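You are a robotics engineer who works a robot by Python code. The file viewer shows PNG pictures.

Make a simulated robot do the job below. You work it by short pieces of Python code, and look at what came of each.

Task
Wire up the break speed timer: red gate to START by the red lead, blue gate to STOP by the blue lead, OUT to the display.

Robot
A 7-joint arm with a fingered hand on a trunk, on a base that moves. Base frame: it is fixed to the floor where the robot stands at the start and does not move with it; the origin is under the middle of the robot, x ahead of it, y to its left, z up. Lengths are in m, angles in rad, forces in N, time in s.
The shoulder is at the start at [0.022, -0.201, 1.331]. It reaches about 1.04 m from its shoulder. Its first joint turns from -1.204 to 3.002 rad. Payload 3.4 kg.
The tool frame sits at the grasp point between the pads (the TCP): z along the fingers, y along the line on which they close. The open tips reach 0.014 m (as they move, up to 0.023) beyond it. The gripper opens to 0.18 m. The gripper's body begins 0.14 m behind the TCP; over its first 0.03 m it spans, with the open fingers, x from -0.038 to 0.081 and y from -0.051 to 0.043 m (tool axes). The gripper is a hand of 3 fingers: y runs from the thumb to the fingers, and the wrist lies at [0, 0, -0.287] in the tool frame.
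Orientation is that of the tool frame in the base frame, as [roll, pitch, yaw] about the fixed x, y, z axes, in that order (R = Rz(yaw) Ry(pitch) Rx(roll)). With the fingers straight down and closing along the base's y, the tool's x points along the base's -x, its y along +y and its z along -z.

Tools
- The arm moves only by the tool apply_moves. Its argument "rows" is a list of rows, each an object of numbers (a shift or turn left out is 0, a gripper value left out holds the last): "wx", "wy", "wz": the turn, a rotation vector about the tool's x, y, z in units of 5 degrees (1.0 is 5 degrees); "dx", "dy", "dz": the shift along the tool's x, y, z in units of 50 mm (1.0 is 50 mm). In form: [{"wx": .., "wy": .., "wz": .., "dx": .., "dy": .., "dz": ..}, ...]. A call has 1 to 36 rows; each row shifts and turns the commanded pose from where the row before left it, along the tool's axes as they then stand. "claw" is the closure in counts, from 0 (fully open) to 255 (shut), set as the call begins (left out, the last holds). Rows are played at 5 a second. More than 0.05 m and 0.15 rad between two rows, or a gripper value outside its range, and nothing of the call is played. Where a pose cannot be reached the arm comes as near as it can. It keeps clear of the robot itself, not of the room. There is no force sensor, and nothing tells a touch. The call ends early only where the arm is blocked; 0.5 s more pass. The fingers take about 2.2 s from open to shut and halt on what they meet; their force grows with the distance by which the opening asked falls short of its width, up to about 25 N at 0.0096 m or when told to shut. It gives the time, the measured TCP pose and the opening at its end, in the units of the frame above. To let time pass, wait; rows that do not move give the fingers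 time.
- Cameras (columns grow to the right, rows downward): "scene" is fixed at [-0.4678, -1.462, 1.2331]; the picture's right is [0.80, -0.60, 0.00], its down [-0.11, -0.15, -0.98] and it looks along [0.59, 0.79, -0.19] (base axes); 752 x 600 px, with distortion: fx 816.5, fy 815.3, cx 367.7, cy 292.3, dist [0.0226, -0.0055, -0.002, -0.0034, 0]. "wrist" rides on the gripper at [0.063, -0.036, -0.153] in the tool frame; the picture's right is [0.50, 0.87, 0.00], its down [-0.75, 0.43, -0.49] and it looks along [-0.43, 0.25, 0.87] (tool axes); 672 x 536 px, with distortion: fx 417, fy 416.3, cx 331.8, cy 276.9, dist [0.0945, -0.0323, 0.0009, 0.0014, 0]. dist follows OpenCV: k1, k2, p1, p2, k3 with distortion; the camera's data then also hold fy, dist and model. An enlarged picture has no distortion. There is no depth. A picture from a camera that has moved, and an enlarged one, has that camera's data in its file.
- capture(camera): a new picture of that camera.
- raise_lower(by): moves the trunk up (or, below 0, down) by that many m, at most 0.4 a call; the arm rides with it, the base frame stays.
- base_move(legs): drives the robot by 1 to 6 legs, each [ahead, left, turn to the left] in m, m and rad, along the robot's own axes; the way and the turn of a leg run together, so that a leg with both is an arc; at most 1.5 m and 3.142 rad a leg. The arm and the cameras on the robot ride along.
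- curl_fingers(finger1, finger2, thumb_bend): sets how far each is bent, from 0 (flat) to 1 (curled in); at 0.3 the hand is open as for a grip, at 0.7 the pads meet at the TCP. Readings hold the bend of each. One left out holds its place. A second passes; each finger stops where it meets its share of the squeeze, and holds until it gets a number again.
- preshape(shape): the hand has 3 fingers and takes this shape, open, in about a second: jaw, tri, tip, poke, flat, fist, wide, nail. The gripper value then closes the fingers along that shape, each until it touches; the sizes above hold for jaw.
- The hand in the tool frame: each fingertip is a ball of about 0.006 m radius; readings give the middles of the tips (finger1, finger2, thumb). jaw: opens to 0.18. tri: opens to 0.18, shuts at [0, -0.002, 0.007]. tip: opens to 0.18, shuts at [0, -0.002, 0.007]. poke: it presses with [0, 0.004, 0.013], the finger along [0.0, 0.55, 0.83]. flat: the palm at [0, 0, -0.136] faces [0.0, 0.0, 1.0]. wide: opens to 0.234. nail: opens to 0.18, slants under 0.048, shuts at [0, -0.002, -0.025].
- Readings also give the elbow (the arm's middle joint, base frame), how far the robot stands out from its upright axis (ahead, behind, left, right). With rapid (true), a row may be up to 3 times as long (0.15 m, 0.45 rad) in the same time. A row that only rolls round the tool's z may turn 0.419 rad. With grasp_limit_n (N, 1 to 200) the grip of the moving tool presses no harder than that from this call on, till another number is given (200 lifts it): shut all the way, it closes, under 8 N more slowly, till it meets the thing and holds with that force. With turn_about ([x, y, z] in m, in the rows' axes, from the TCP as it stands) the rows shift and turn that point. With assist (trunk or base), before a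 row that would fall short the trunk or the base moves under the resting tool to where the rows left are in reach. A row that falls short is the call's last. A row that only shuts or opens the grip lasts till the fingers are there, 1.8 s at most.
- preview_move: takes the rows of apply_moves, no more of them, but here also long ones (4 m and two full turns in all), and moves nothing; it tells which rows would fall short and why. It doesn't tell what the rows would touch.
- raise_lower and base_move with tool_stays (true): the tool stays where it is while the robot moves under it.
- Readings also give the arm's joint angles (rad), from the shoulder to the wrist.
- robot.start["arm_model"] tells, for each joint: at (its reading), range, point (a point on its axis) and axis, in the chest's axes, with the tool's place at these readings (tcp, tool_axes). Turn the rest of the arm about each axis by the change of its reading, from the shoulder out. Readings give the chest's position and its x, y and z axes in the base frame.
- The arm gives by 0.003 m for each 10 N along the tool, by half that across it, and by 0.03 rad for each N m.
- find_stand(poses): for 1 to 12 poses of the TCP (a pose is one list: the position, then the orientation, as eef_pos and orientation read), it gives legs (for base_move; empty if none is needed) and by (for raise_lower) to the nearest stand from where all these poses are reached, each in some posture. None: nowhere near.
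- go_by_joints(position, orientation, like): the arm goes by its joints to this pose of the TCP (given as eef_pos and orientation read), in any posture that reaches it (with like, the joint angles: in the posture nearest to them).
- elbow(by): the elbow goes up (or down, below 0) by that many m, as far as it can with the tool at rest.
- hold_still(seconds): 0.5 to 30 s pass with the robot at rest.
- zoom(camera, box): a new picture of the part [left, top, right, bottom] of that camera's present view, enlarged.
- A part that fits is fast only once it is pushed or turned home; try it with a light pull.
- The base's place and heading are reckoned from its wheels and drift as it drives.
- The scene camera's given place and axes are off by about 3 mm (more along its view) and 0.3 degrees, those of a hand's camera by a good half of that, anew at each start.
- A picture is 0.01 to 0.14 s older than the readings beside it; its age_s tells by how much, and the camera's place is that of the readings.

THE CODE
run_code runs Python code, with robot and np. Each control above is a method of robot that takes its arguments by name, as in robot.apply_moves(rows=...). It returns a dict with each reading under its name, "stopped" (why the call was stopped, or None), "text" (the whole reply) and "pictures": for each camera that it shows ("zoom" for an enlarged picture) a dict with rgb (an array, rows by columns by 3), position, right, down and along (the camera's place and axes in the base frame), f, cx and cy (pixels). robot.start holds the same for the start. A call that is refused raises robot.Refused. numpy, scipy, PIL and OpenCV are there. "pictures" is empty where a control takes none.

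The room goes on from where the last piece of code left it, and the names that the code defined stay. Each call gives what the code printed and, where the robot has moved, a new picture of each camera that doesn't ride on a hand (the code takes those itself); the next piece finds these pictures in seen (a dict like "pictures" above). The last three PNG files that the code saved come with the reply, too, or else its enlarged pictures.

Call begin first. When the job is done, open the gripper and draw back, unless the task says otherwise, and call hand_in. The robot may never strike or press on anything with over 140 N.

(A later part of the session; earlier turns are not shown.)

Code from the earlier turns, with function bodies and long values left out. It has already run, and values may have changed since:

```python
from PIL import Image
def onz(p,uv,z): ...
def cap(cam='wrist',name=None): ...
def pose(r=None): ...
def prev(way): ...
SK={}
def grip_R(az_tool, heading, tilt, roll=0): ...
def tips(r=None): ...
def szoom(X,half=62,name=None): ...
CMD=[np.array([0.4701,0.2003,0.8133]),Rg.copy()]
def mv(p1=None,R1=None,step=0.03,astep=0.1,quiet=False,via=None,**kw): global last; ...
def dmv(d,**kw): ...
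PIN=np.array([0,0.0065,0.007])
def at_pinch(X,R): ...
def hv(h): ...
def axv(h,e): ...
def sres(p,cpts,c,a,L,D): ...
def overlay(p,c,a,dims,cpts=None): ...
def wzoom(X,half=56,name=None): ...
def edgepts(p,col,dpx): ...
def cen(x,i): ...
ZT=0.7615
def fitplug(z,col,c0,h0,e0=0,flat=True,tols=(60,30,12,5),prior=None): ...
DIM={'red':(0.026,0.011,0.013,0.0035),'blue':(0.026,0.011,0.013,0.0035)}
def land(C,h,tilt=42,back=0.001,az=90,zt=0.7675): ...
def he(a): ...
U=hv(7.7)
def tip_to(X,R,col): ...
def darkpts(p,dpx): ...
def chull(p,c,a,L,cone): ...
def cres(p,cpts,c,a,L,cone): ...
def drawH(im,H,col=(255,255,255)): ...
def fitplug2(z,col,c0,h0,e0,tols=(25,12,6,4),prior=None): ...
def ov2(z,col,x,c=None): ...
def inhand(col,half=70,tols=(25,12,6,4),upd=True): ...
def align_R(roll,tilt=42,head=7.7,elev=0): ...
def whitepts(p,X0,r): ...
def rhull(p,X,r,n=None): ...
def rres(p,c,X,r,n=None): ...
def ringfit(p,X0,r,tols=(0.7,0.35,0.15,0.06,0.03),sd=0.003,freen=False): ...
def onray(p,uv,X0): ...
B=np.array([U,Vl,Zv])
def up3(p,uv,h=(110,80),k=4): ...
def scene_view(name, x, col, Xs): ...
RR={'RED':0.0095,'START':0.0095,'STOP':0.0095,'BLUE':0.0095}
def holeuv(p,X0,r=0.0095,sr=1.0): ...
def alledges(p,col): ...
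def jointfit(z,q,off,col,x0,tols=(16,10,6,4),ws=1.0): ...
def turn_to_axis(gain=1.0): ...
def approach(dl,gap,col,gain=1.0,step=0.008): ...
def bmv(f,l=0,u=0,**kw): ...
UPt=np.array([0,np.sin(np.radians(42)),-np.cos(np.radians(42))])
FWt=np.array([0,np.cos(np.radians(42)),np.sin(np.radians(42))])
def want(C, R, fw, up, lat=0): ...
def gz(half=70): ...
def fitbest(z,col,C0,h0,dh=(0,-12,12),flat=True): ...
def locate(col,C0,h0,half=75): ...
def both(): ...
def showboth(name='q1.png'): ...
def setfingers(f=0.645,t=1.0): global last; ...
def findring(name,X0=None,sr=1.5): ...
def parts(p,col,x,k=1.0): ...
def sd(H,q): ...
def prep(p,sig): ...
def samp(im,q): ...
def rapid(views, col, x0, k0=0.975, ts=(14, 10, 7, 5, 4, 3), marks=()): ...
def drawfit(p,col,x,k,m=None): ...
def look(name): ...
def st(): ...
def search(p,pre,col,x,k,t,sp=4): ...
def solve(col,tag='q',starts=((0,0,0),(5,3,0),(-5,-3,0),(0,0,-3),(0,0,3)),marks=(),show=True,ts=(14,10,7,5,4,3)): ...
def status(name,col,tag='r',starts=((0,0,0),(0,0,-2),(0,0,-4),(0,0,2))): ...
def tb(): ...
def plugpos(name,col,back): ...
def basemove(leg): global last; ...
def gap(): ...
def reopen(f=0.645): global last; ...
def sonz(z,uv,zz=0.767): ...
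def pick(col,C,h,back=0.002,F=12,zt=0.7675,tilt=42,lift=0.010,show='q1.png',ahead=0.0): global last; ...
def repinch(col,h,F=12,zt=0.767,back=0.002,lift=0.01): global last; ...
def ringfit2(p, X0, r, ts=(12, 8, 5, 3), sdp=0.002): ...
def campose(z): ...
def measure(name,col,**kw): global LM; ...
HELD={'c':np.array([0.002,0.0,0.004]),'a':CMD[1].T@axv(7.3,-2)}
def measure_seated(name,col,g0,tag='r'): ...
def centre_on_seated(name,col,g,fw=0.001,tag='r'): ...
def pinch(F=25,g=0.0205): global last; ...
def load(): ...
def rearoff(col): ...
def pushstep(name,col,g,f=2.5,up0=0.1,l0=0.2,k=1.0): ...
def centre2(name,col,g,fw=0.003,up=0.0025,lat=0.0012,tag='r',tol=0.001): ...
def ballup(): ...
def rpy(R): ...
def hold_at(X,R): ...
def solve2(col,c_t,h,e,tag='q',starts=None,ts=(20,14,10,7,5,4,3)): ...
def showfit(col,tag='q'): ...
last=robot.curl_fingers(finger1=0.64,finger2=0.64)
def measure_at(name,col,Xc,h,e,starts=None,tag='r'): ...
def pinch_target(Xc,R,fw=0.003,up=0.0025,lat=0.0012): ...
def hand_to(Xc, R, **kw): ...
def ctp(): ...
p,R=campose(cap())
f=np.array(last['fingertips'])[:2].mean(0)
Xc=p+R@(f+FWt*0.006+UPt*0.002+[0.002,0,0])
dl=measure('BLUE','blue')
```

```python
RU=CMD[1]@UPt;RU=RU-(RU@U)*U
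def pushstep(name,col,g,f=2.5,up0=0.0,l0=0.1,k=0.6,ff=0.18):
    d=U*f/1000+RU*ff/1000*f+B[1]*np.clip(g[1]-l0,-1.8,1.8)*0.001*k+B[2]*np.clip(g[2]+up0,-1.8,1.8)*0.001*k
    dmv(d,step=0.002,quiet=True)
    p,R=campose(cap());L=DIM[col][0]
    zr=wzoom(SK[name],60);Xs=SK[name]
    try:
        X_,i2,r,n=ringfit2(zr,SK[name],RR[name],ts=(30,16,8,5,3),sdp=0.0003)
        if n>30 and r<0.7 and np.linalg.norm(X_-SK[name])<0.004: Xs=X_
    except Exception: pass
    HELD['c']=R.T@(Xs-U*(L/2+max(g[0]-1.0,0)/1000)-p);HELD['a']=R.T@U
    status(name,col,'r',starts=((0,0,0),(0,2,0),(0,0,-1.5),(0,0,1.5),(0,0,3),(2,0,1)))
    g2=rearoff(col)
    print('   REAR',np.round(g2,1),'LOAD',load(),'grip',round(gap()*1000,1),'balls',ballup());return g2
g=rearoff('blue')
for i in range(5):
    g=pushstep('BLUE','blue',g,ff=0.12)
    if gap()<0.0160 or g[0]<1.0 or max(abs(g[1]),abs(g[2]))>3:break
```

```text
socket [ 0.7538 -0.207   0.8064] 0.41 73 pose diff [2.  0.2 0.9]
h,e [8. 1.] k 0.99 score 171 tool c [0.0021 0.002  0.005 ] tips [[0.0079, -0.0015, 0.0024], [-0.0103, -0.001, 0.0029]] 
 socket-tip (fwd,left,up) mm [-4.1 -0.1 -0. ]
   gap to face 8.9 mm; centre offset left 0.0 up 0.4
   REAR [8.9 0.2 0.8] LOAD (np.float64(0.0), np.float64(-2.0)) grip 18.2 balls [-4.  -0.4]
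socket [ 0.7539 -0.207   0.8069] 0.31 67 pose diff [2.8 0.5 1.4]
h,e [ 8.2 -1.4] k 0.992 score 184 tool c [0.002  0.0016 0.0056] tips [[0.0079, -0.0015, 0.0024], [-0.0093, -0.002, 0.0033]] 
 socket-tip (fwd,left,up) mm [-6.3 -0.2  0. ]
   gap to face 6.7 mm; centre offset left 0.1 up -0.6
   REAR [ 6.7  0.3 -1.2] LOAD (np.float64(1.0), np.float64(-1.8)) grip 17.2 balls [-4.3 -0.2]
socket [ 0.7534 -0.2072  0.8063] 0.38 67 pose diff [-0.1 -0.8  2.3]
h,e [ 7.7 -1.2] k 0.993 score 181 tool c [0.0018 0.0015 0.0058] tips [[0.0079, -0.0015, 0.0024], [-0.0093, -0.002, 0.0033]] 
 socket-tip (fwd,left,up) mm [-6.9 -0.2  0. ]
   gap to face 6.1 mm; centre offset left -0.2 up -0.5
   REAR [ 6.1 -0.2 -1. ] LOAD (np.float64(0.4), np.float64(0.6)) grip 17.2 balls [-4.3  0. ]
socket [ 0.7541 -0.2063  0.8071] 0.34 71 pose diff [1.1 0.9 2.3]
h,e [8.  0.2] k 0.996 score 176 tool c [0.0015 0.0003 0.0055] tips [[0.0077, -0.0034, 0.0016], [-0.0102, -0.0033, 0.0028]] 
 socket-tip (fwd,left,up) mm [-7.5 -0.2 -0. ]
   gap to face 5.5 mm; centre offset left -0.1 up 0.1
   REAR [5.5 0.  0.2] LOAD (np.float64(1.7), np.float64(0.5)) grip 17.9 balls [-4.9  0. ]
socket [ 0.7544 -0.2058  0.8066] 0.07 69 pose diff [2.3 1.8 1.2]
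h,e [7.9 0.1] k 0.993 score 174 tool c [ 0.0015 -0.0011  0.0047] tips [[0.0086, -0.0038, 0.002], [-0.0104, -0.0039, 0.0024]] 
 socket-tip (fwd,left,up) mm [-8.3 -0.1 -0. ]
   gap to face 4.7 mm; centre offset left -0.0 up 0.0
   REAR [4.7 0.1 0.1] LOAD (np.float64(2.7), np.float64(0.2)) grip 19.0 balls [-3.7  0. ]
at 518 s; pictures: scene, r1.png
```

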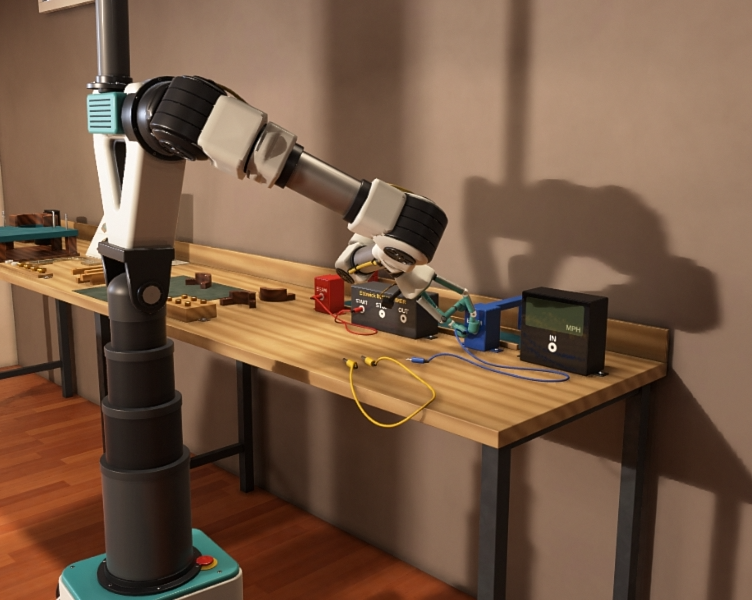

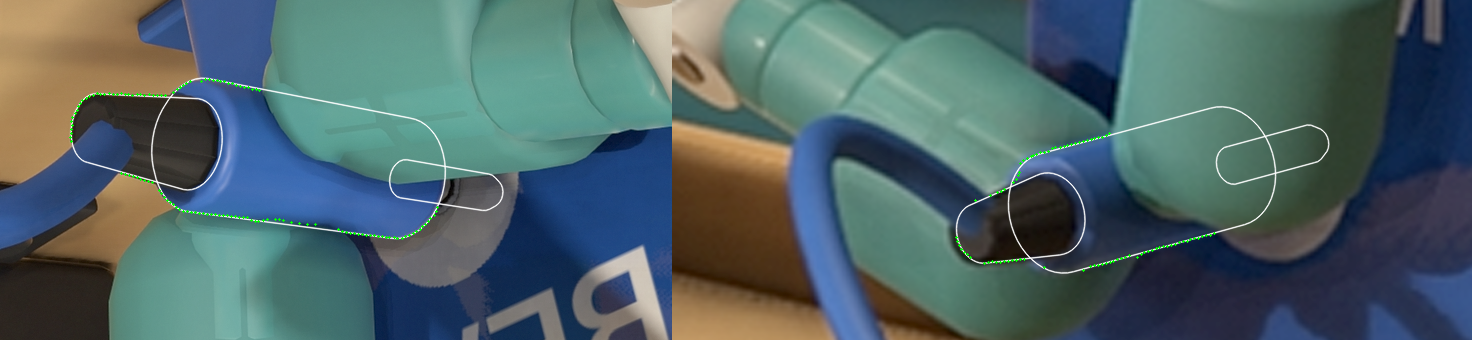

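```python
for i in range(6):
    g=pushstep('BLUE','blue',g,f=2.2,ff=0.15)
    if gap()<0.0155 or g[0]<0.6 or max(abs(g[1]),abs(g[2]))>3:break
```

```text
socket [ 0.7535 -0.2064  0.8052] 0.38 69 pose diff [-0.   0.5  0. ]
h,e [ 7.1 -0.7] k 0.992 score 180 tool c [ 0.0015 -0.0024  0.0041] tips [[0.0085, -0.0051, 0.0015], [-0.0101, -0.0048, 0.002]] 
 socket-tip (fwd,left,up) mm [-8.7 -0.2 -0. ]
   gap to face 4.3 mm; centre offset left -0.5 up -0.4
   REAR [ 4.2 -0.7 -0.7] LOAD (np.float64(1.6), np.float64(1.6)) grip 18.6 balls [-3.5  0.1]
socket [ 0.7543 -0.2061  0.8066] 0.25 70 pose diff [ 2.1 -0.4  1.7]
h,e [ 7.6 -0.1] k 0.993 score 177 tool c [ 0.0018 -0.0033  0.0031] tips [[0.0083, -0.0056, 0.0009], [-0.01, -0.0061, 0.0022]] 
 socket-tip (fwd,left,up) mm [-9.  -0.2 -0. ]
   gap to face 4.0 mm; centre offset left -0.2 up -0.1
   REAR [ 4.  -0.3 -0.1] LOAD (np.float64(3.3), np.float64(1.4)) grip 18.4 balls [-2.9 -0.6]
socket [ 0.7547 -0.2051  0.8068] 0.15 71 pose diff [1.7 2.  2.3]
h,e [8.7 0.6] k 0.995 score 172 tool c [ 0.0015 -0.0041  0.0034] tips [[0.0083, -0.0069, 0.0012], [-0.01, -0.0063, 0.0016]] 
 socket-tip (fwd,left,up) mm [-9.5 -0.2  0. ]
   gap to face 3.5 mm; centre offset left 0.2 up 0.3
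   REAR [3.5 0.6 0.5] LOAD (np.float64(4.1), np.float64(2.2)) grip 18.3 balls [-3.2 -0.2]
socket [ 0.7541 -0.2062  0.8063] 0.42 49 pose diff [2.  0.8 0.7]
h,e [8.4 0.1] k 0.985 score 160 tool c [ 0.0018 -0.004   0.0029] tips [[0.0083, -0.0069, 0.0012], [-0.0102, -0.0073, 0.002]] 
 socket-tip (fwd,left,up) mm [-13.4  -0.4  -0.1]
   gap to face -0.4 mm; centre offset left -0.0 up -0.1
   REAR [-0.4  0.2 -0.1] LOAD (np.float64(3.0), np.float64(0.9)) grip 18.5 balls [-3.2 -1.1]
at 521 s; pictures: scene, r1.png
```

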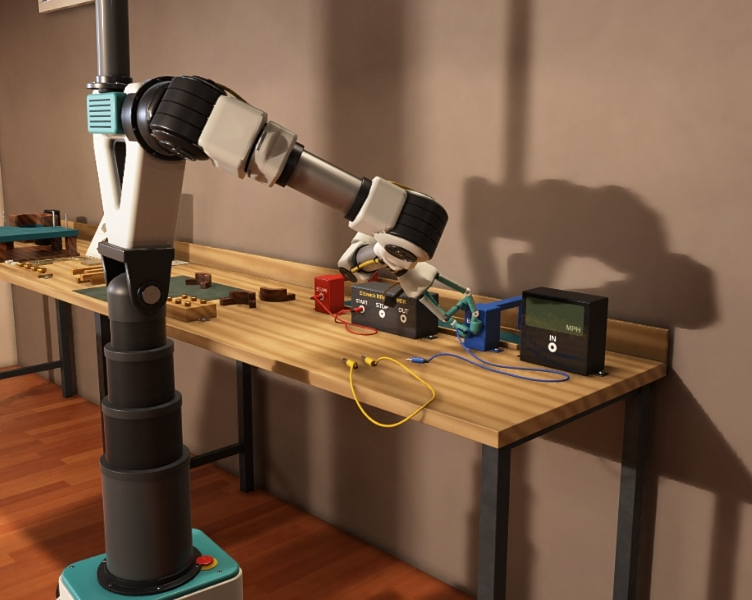

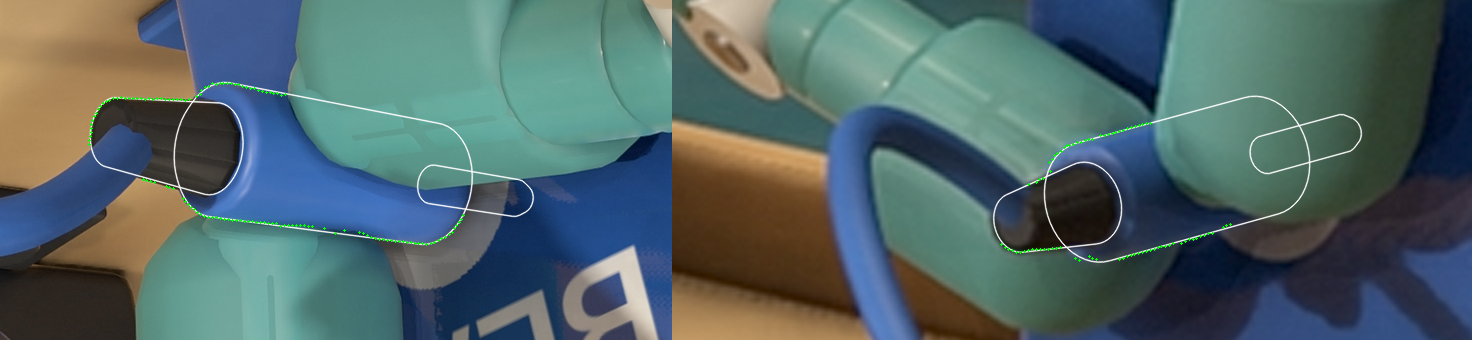

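```python
def finish(name,col,back=0.013,ru=0.003,op=0.635):
    dmv(-U*back-RU*ru,step=0.003);st()
    measure_seated(name,col,0.0);print('PULL',load(),rearoff(col))
    reopen(op);setfingers(op,1.0)
    measure_seated(name,col,0.0);print('FREE',load(),rearoff(col))
finish('BLUE','blue')
dmv(-U*0.004+RU*0.025,step=0.008)
dmv(-U*0.02+np.array([0,0,0.06]),step=0.015)
s=szoom(np.array([0.66,-0.26,0.79]),120,'q2.png')
```

```text
at [ 0.7335 -0.21    0.8076] err [ 2.3  0.  -1.2] ang [ 0.19  0.18 -0.29] t 522.3
   tips [[0.0082, -0.0011, 0.003], [-0.0087, 0.0, 0.0046]] [0.7, 0.7, 1.0]
socket [ 0.7547 -0.2056  0.8072] 0.39 56 pose diff [2.1 1.7 3.1]
h,e [8.1 0.1] k 0.993 score 174 tool c [0.002  0.0034 0.0063] tips [[0.0082, -0.0011, 0.003], [-0.0087, 0.0, 0.0046]] 
 socket-tip (fwd,left,up) mm [-13.3  -0.2  -0. ]
   gap to face -0.3 mm; centre offset left -0.0 up 0.1
PULL (np.float64(-2.3), np.float64(-4.6)) [-0.2944  0.0959  0.116 ]
[0.64, 0.63, 1.0] [[0.0167, 0.0096, 0.0067], [-0.0193, 0.0115, 0.0062], [0.0001, 0.053, -0.038]]
socket [ 0.7533 -0.2061  0.8062] 0.4 104 pose diff [2.2 0.4 0.5]
h,e [7.7 0.1] k 0.984 score 260 tool c [0.0021 0.0046 0.0057] tips [[0.0167, 0.0096, 0.0067], [-0.0193, 0.0115, 0.0062]] 
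 socket-tip (fwd,left,up) mm [-13.3   0.1   0. ]
   gap to face -0.3 mm; centre offset left 0.1 up 0.1
FREE (np.float64(-0.4), np.float64(-2.6)) [-0.3477  0.1146  0.1009]
at [ 0.7275 -0.1992  0.8299] err [ 1.9 -1.  -0.4] ang [ 0.25  0.18 -0.17] t 529.9
at [ 0.7071 -0.201   0.8903] err [ 1.3 -0.1 -0. ] ang [ 0.25  0.18 -0.17] t 531.4
at 531 s; pictures: scene, r1.png, q2.png
```

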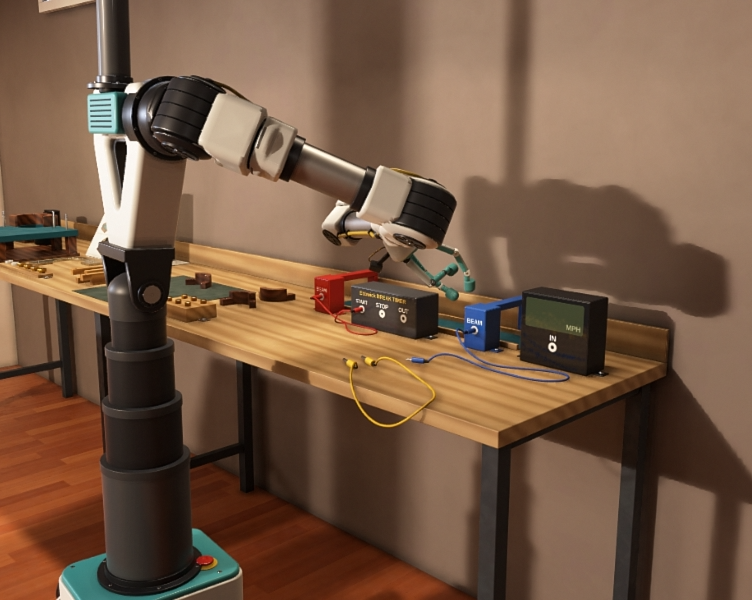

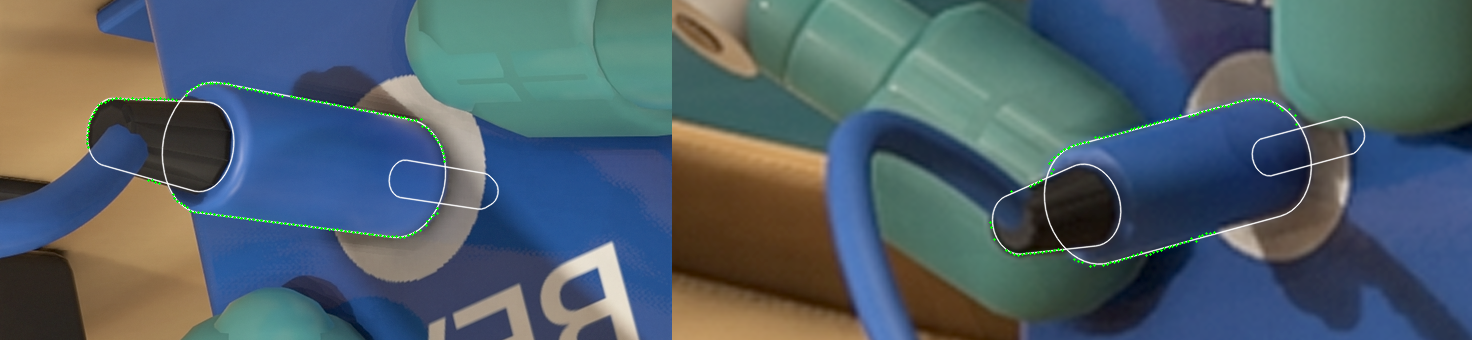

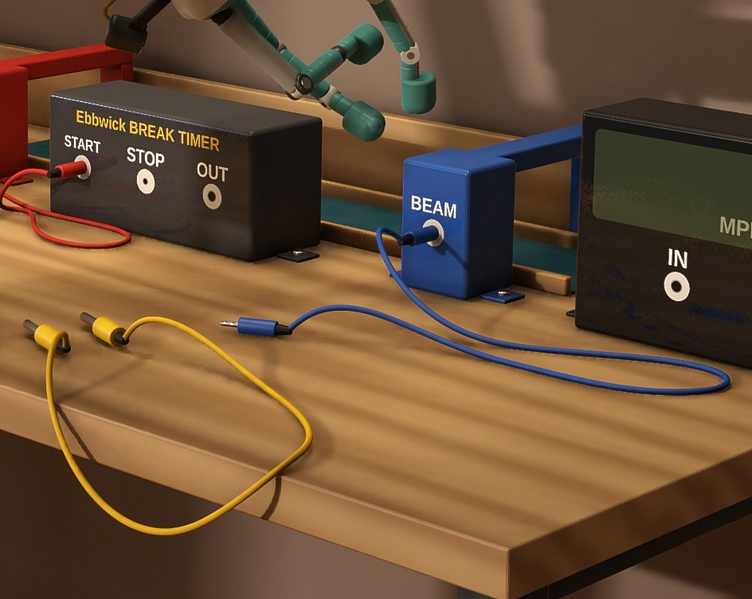

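```python
Cb=np.array([0.584,-0.213,0.767]);Rp=grip_R(90,122,42)
way=[(at_pinch([0.66,-0.205,0.90],grip_R(90,40,42,-10)),grip_R(90,40,42,-10)),(at_pinch([0.62,-0.21,0.89],grip_R(90,80,42)),grip_R(90,80,42)),(at_pinch(Cb+[0,0,0.10],Rp),Rp)]
prev(way)
mv(way[-1][0],way[-1][1],via=way[:-1],step=0.02,astep=0.09)
mv(at_pinch(Cb+[0,0,0.045],Rp),Rp,step=0.015);print(last['joint angles'])
setfingers(0.645,1.0)
x,r,z,c=locate('blue',Cb,122,80);print(x,r)
Image.fromarray(overlay(z,x[:3],axv(x[3],x[4]),DIM['blue'],c)).save('q1.png')
```

```text
every row is in reach
fingertips at the last pose, as now bent (base frame): [[0.565, -0.22, 0.869], [0.598, -0.2, 0.869], [0.581, -0.209, 0.931]]
at [ 0.5901 -0.2206  0.8684] err [1.1 0.5 0.5] ang [ 0.39  0.31 -0.28] t 537.0
at [ 0.5895 -0.2206  0.8115] err [ 0.5  0.5 -1.4] ang [ 0.39  0.31 -0.28] t 538.4
[1.281, 0.81, -1.539, 1.382, 2.143, -1.365, -1.698]
[0.64, 0.64, 1.0] [[0.0179, 0.0094, 0.0072], [-0.0172, 0.0094, 0.0056], [0.0001, 0.053, -0.038]]
[  0.5867  -0.2107   0.7634 121.8572  -0.0023] 0.2985575719831388
at 540 s; pictures: scene, q1.png
```

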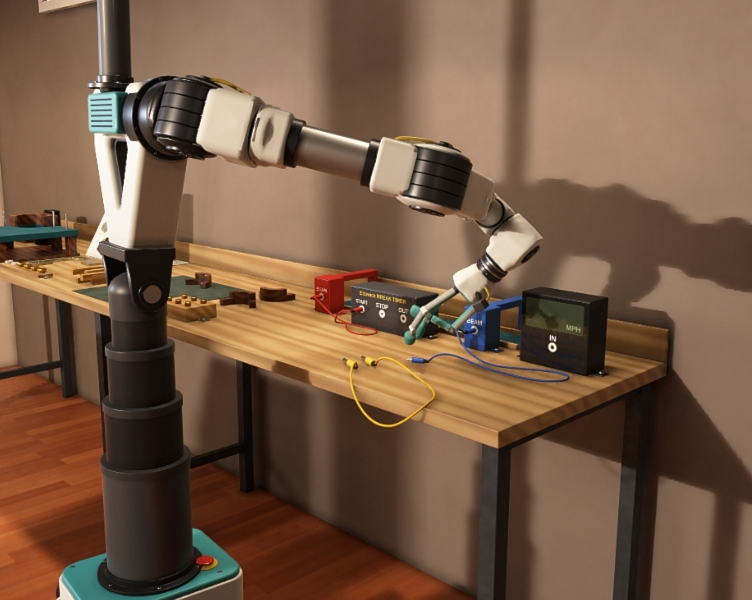

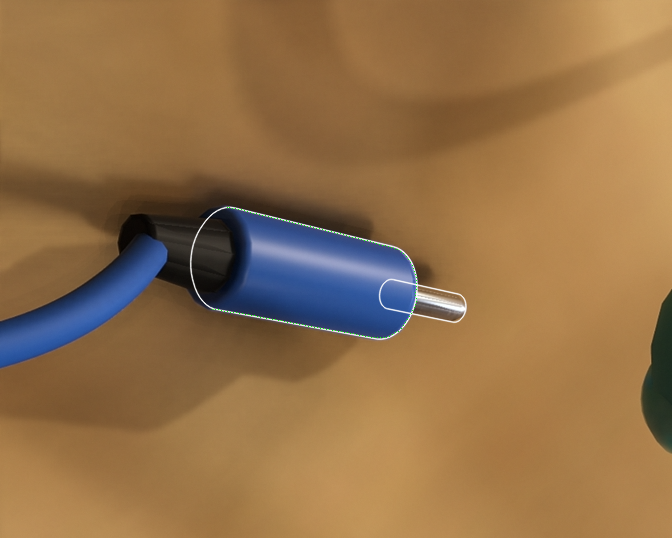

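```python
def locate2(col,C0,h0,half=75):
    x,r,z,c=locate(col,C0,h0,half);x=x.copy();o=z['position'];zc=ZT+DIM[col][1]/2
    xr=x.copy();x[:3]=o+(x[:3]-o)*(zc-o[2])/(x[2]-o[2]);return x,r,z,c,xr
def pick2(col,C,h,back=0.003,F=12,zt=0.767,tilt=42,lift=0.004,show='q1.png'):
    global last
    R=grip_R(90,h,tilt)
    mv(at_pinch(np.r_[C[:2]-hv(h)[:2]*back,0.79],R),R,step=0.015,quiet=True)
    x,r,z,c,xr=locate2(col,C,h);print('seen',x,round(r,2))
    if np.linalg.norm(x[:2]-C[:2])<0.008 and abs(x[3]-h)<12: C,h=x[:3].copy(),x[3]
    land(C,h,tilt=tilt,back=back,zt=zt)
    x,r,z,c,xr=locate2(col,C,h);p,R=campose(z);ct=R.T@(x[:3]-p)-PIN
    print(x,round(r,2),'lat %.1f fw %.1f up %.1f'%(ct[0]*1e3,ct@FWt*1e3,ct@UPt*1e3),tips()[:2,2])
    ims=[overlay(z,xr[:3],axv(xr[3],xr[4]),DIM[col],c)]
    dl=ct[0]-0.0008;df=ct@FWt-back;dz=zt-0.0003-pose()[0][2]
    if max(abs(dl),abs(df))<0.005 and (abs(dl)>0.001 or abs(df)>0.002 or abs(dz)>0.001):
        dmv(R[:,0]*dl+hv(h)*df+[0,0,dz*0.7]);print(tips()[:2,2])
    last=robot.apply_moves(rows=[{}],grasp_limit_n=F)
    for i in range(3):
        last=robot.curl_fingers(finger1=0.75,finger2=0.75);st()
        if gap()<DIM[col][1]+0.0098:break
    ims.append(gz()['rgb'])
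    dmv([0,0,lift],step=0.003);st();ims.append(gz()['rgb'])
    Image.fromarray(np.hstack(ims)).resize((1350,360)).save(show)
    return DIM[col][1]+0.005<gap()<DIM[col][1]+0.0105
x,r,z,c,xr=locate2('blue',Cb,122,80);print(x)
ok=pick2('blue',x[:3],x[3]);print(ok,gap())
if ok:
    last=robot.apply_moves(rows=[{}],grasp_limit_n=25)
    last=robot.curl_fingers(finger1=0.75,finger2=0.75);st();print(gap())
    ims=[];ss_=[];both()
    dmv([0,0,0.008],step=0.003);st();print(gap());both();showboth('q2.png')
```

```text
[  0.5872  -0.2147   0.767  121.854   -0.0021]
seen [  0.5864  -0.2138   0.767  121.8529  -0.0037] 0.36
at [ 0.5918 -0.2259  0.7665] err [-0.1 -1.   0.1] ang [ 0.51  0.32 -0.25] t 545.1
[  0.5871  -0.212    0.767  122.369    0.0008] 0.25 lat 0.1 fw 6.2 up -0.9 [0.768  0.7687]
at [ 0.5908 -0.2206  0.7642] err [-0.   1.1 -2.4] ang [ 0.34  0.28 -0.08] t 546.0
[0.7663 0.7659]
   tips [[0.0095, 0.0049, 0.0044], [-0.0114, 0.0061, 0.0038]] [0.69, 0.68, 1.0]
   tips [[0.0104, 0.0041, 0.0044], [-0.0089, 0.0052, 0.0038]] [0.68, 0.69, 1.0]
at [ 0.5904 -0.2209  0.7699] err [-0.4  0.8 -0.7] ang [ 0.33  0.4  -0.19] t 550.5
   tips [[0.0104, 0.0018, 0.0036], [-0.0085, 0.0061, 0.0049]] [0.69, 0.69, 1.0]
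True 0.01942652825391094
   tips [[0.01, -0.0007, 0.0038], [-0.0064, 0.001, 0.0025]] [0.7, 0.71, 1.0]
0.016539044712437296
at [ 0.5901 -0.2218  0.7783] err [-0.7 -0.1 -0.3] ang [ 0.33  0.4  -0.14] t 552.9
   tips [[-0.0067, -0.0083, -0.004], [0.0048, 0.003, -0.0008]] [0.76, 0.73, 1.0]
0.01643715303816327
at 553 s; pictures: scene, q1.png, q2.png
```

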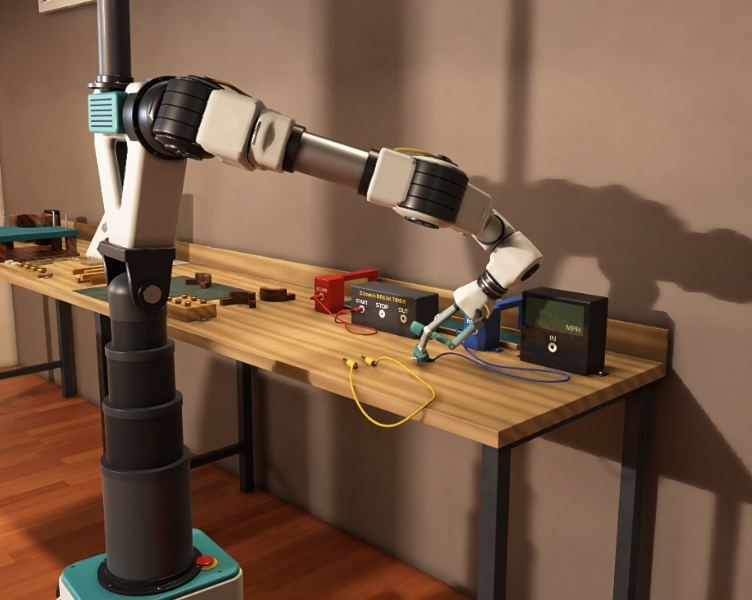

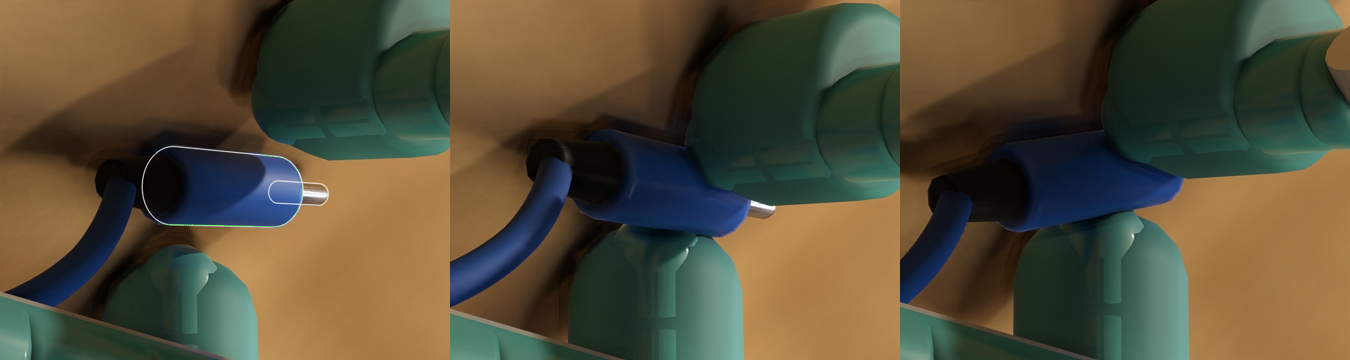

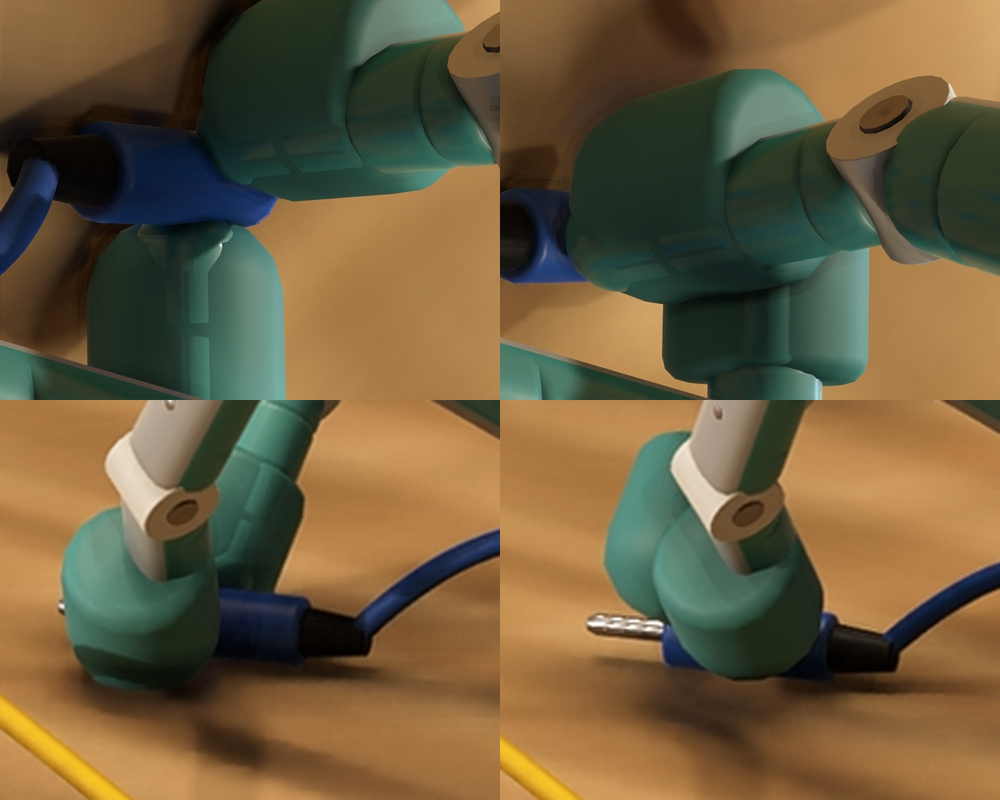

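```python
dmv([0,0,0.012],step=0.004)
reopen(0.645);setfingers(0.645,1.0)
dmv([0,0,0.012],step=0.006)
x,r,z,c,xr=locate2('blue',np.array([0.589,-0.218,0.767]),122,90);print(x,r)
Image.fromarray(overlay(z,xr[:3],axv(xr[3],xr[4]),DIM['blue'],c)).save('q1.png')
```

```text
at [ 0.5919 -0.2213  0.789 ] err [ 1.1  0.4 -1.6] ang [ 0.26  0.3  -0.13] t 554.0
[0.64, 0.64, 1.0] [[0.0185, 0.0103, 0.0073], [-0.0167, 0.0097, 0.0069], [0.0001, 0.053, -0.038]]
at [ 0.5916 -0.2215  0.802 ] err [ 0.8  0.2 -0.6] ang [ 0.28  0.37 -0.25] t 558.8
[  0.5939  -0.2244   0.767  123.4467  -0.    ] 0.259852737573965
at 559 s; pictures: scene, q1.png
```

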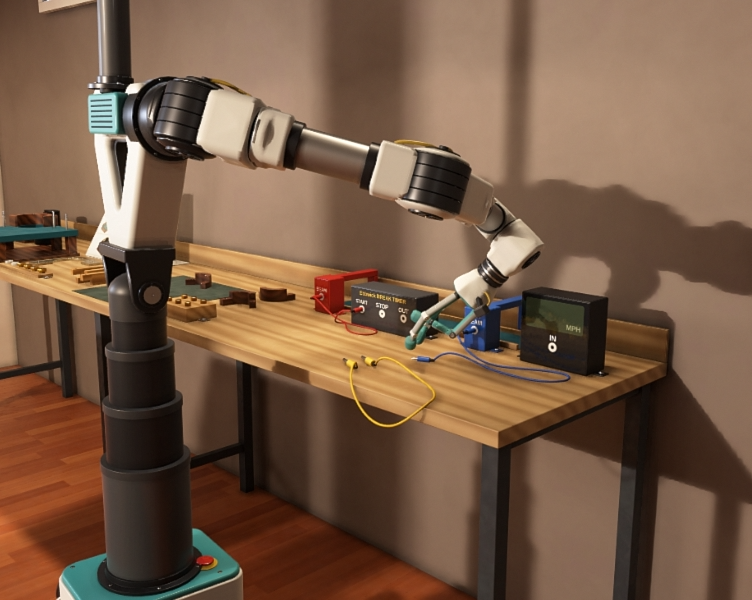

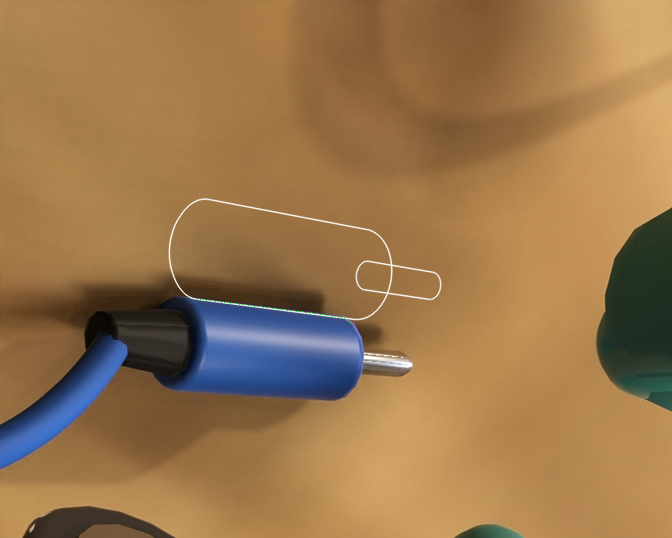

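```python
C0=onz(z,(260,349),0.767)
x,r,z,c,xr=locate2('blue',C0,123,90);print(C0,x,r)
Image.fromarray(overlay(z,xr[:3],axv(xr[3],xr[4]),DIM['blue'],c)).save('q2.png')
if np.linalg.norm(x[:3]-C0)<0.003:
    ok=pick2('blue',x[:3],x[3],back=0.004,zt=0.7672,lift=0.011);print(ok,gap())
```

```text
[ 0.6023 -0.2152  0.767 ] [  0.6023  -0.2147   0.767  124.0544  -0.0026] 0.3374674186573827
seen [  0.6019  -0.2146   0.767  123.7073  -0.0029] 0.29
at [ 0.6085 -0.2266  0.7683] err [-0.9 -1.5  0.2] ang [ 0.39  0.19 -0.16] t 562.5
[  0.6007  -0.2141   0.767  124.6165   0.0028] 0.43 lat 2.3 fw 4.4 up -0.9 [0.7698 0.7698]
at [ 0.6084 -0.2257  0.7672] err [ 0.5 -0.   0.1] ang [ 0.46  0.1  -0.15] t 563.1
[0.7687 0.7687]
   tips [[0.0088, 0.0043, 0.004], [-0.0101, 0.0047, 0.004]] [0.69, 0.68, 1.0]
at [ 0.6081 -0.225   0.7772] err [ 0.2  0.7 -0.9] ang [ 0.36  0.24 -0.21] t 565.7
   tips [[0.0092, 0.0021, 0.004], [-0.0096, 0.0035, 0.0054]] [0.7, 0.69, 1.0]
True 0.01890396783746735
at 566 s; pictures: scene, q2.png, q1.png
```

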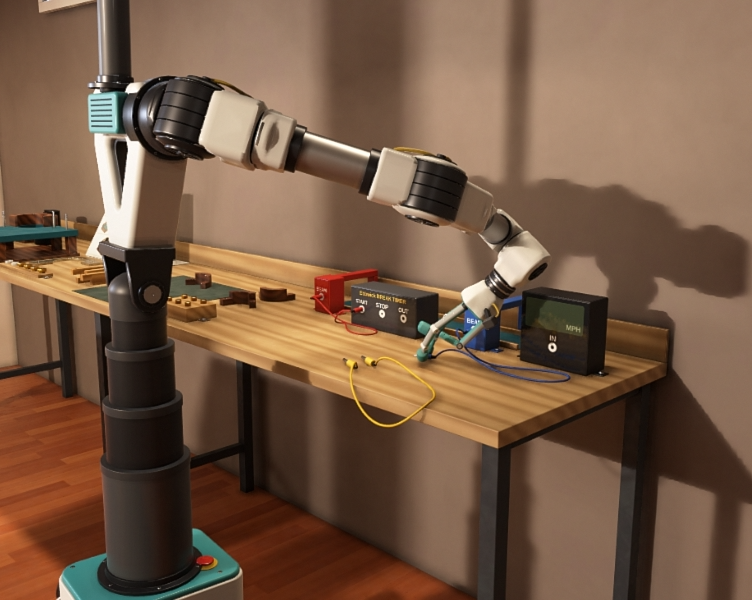

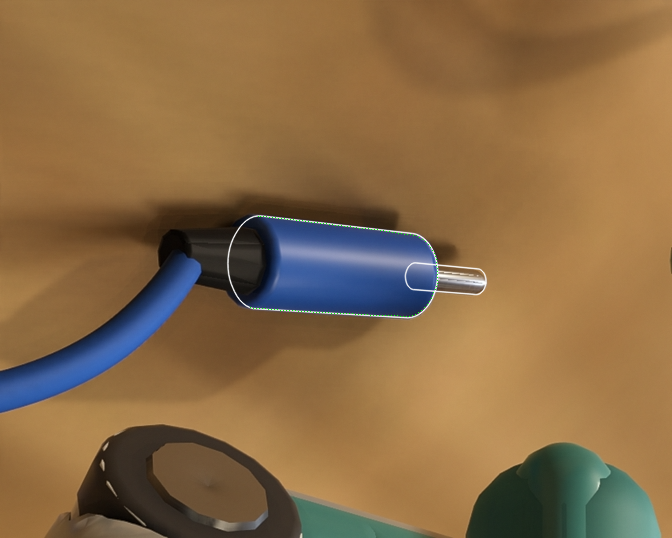

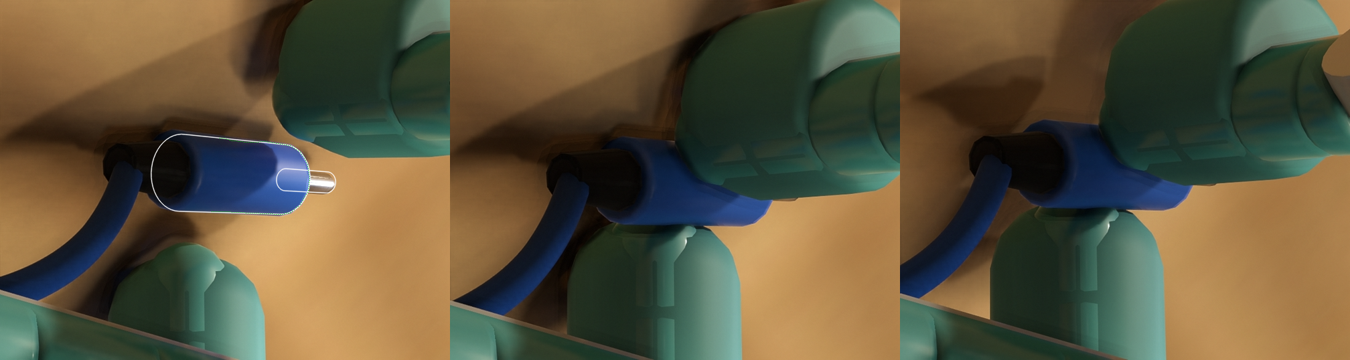

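```python
HELD['c']=np.array([0.001,0.004,0.007]);HELD['a']=FWt+np.array([0.001,0,0])
SK['STOP']=SK['STOP']+np.array([-0.002,-0.004,0.001])
way=[]
for h,ro,X in [(124,0,[0.603,-0.214,0.795]),(85,0,[0.605,-0.17,0.81]),(75,0,[0.60,-0.02,0.815])]:
    R=grip_R(90,h,42,ro);way.append((hold_at(X,R),R))
way2=[]
for h,ro,X in [(40,-12,[0.598,0.01,0.82]),(7.7,-30,SK['STOP']-U*0.085+[0,0,0.01]),(0,-30,SK['STOP']-U*0.015)]:
    R=grip_R(90,h,42,ro);way2.append((hold_at(X,R),R))
prev(way+way2)
ims=[];ss_=[]
for w in way:
    mv(w[0],w[1],step=0.008,astep=0.07);print(gap(),last['joint angles'],last['elbow']);both()
    if gap()<0.016:break
showboth()
```

```text
every row is in reach
fingertips at the last pose, as now bent (base frame): [[0.671, 0.047, 0.803], [0.672, 0.031, 0.813], [0.68, 0.072, 0.864]]
at [ 0.6077 -0.2199  0.7971] err [-0.4 -0.1 -0.4] ang [0.34 0.16 0.13] t 566.9
0.01890396783746735 [1.264, 0.726, -1.522, 1.239, 2.129, -1.422, -1.78] [0.3844, -0.4786, 1.1492]
at [ 0.6044 -0.1774  0.8123] err [-0.9  0.3 -0.2] ang [ 0.5   0.13 -0.19] t 569.6
0.01890396783746735 [1.283, 1.028, -1.653, 1.838, 1.925, -0.737, -0.965] [0.308, -0.5588, 1.1768]
at [ 0.5973 -0.0276  0.8184] err [-1.7  0.1  0.9] ang [ 0.4   0.25 -0.05] t 574.0
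0.01890396783746735 [1.246, 0.822, -1.752, 2.014, 1.18, -0.555, -0.044] [0.3572, -0.5061, 1.148]
at 574 s; pictures: scene, q1.png
```

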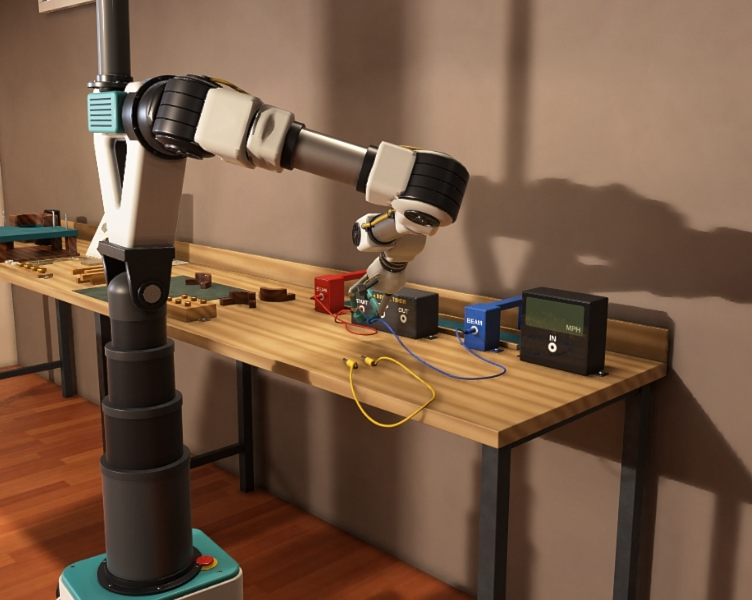

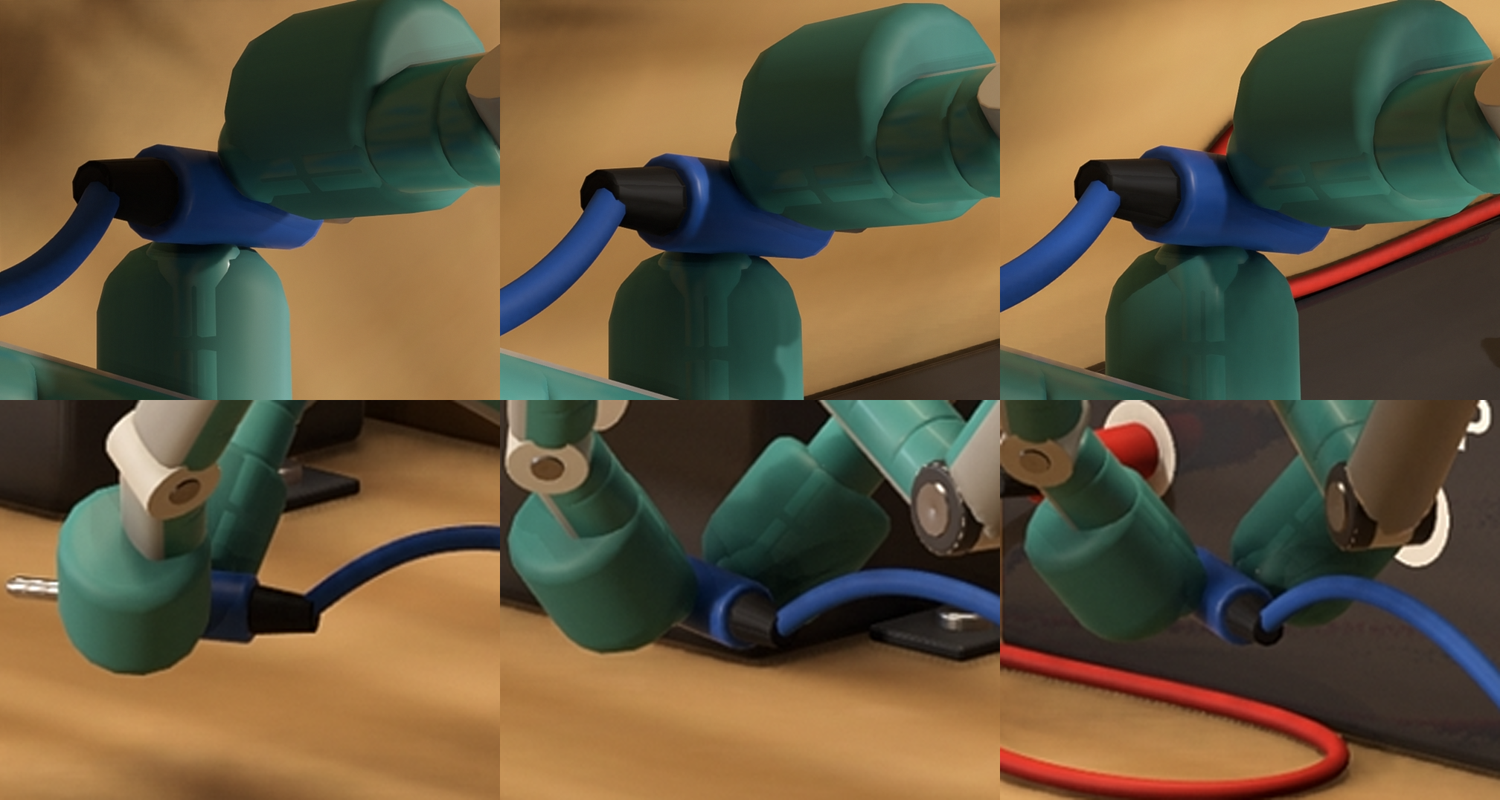

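```python
ims=[];ss_=[]
for w in way2[:2]:
    mv(w[0],w[1],step=0.008,astep=0.07);print(gap(),last['joint angles'],last['elbow']);both()
    if gap()<0.016:break
showboth()
```

```text
at [0.5939 0.0044 0.8215] err [ 1.5 -0.3 -1.2] ang [ 0.09  0.11 -0.23] t 576.8
0.01912328423676226 [0.869, 0.602, -1.602, 2.145, 0.108, -1.232, 0.941] [0.3435, -0.4394, 1.0267]
at [0.5973 0.0301 0.8199] err [-0.8  0.1  0.5] ang [ 0.13  0.14 -0.2 ] t 579.4
0.01912328423676226 [0.815, 0.091, -1.635, 1.744, -0.038, -1.944, 1.178] [0.3657, -0.2511, 0.9767]
at 579 s; pictures: scene, q1.png
```

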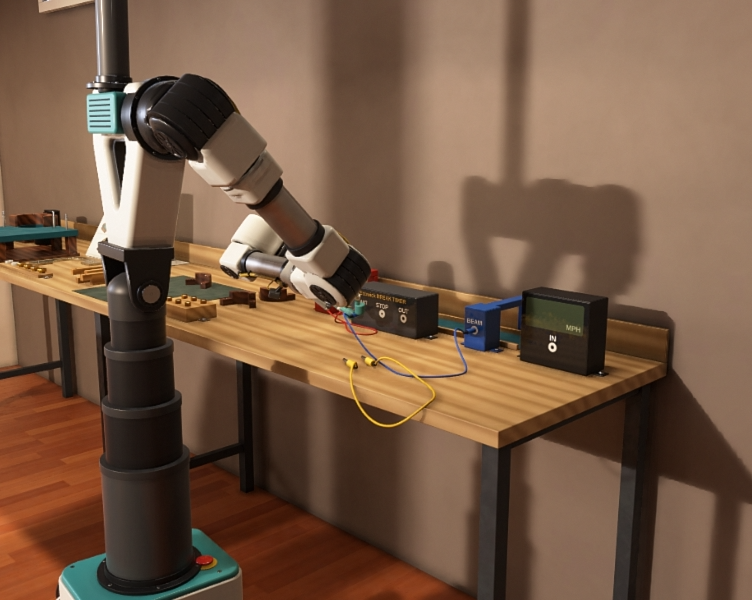

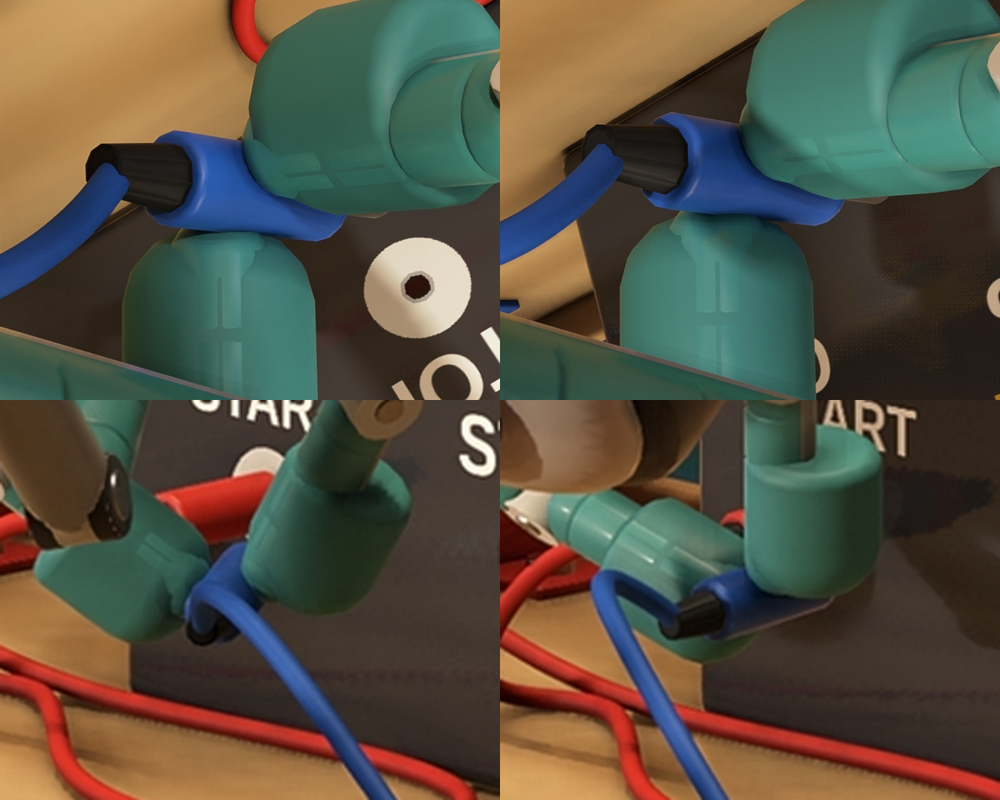

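```python
basemove([-0.02,0.22,0]);print(gap())
if last['elbow'][2]<1.08:
    last=robot.elbow(by=0.08);print(last['elbow'],last['joint angles'],last['eef_pos'])
    CMD[0]=pose()[0].copy()
s=szoom(np.array([0.58,-0.12,0.78]),110,'q2.png')
```

```text
None [0.0363, 0.1717, 0.005] [0.5977, 0.0307, 0.8189] [0.803, 0.66, -1.59, 2.094, -0.07, -1.724, 1.138] [0.2976, -0.2344, 1.0192]
0.01912328423676226
[0.3572, -0.2346, 1.0993] [1.152, 0.653, -1.983, 2.129, 0.113, -1.702, 1.431] [0.5971, 0.0323, 0.8192]
at 586 s; pictures: scene, q2.png
```

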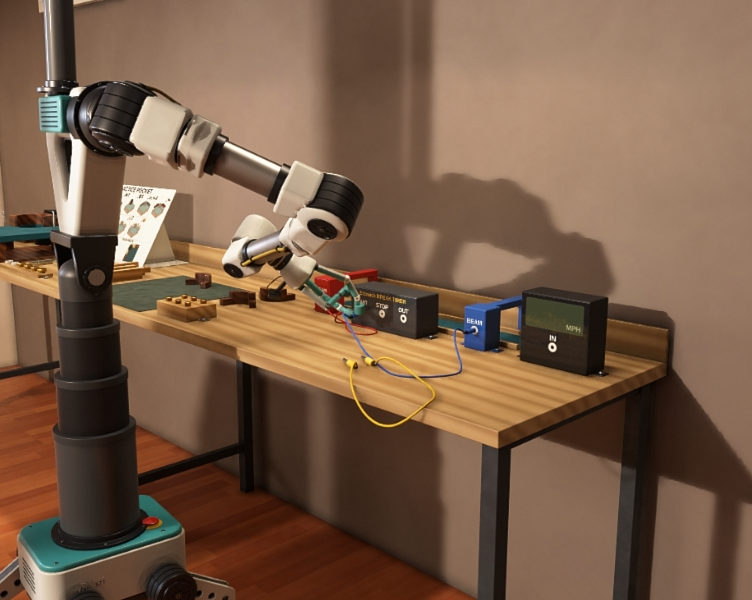

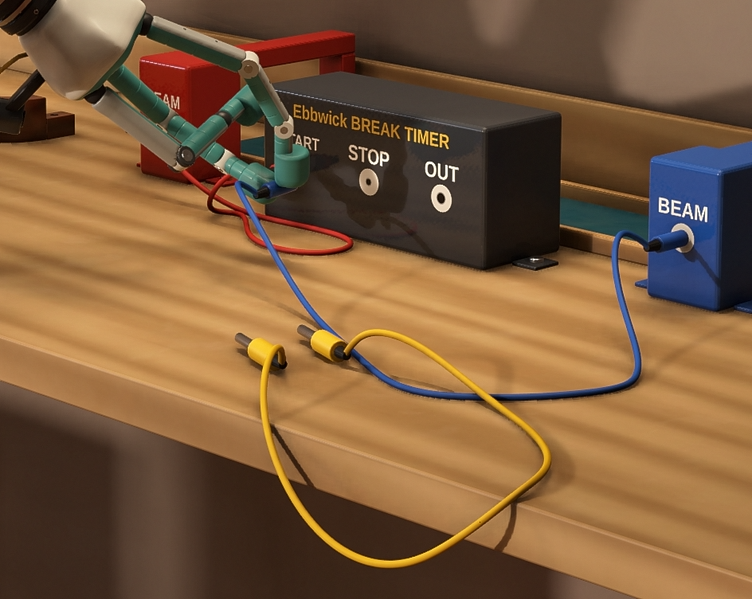

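```python
mv(hold_at(SK['STOP']-U*0.055,CMD[1]),step=0.008)
X,im=findring('STOP',sr=1.0)
Image.fromarray(im).save('q2.png')
if np.linalg.norm(X-SK['STOP'])<0.012: SK['STOP']=X.copy()
HELD['c']=np.array([0.002,0.004,0.007]);HELD['a']=CMD[1].T@axv(9,1)
dl=measure('STOP','blue',starts=((0,0,0),(0,6,0),(0,-6,0),(6,0,0),(-6,0,0),(0,0,-3),(0,0,3),(5,5,0)));print(ballup())
```

```text
at [0.629  0.0333 0.8106] err [ 1.2 -0.7  1.2] ang [ 0.2   0.05 -0.08] t 587.5
STOP [0.6905 0.0428 0.806 ] moved [ 0.5  0.8 -0.7] 0.3 281
socket [0.6902 0.043  0.806 ] 0.44 81 pose diff [ 1.2  0.  -0.6]
h,e [12.3  4.9] k 0.986 score 174 tool c [0.0019 0.0029 0.0077] tips [[0.008, 0.0027, 0.0035], [-0.0098, 0.0014, 0.004]] 
 socket-tip (fwd,left,up) mm [27.6 -0.3 -1.9]
[-3.3  2.4]
at 587 s; pictures: scene, q2.png, q1.png
```

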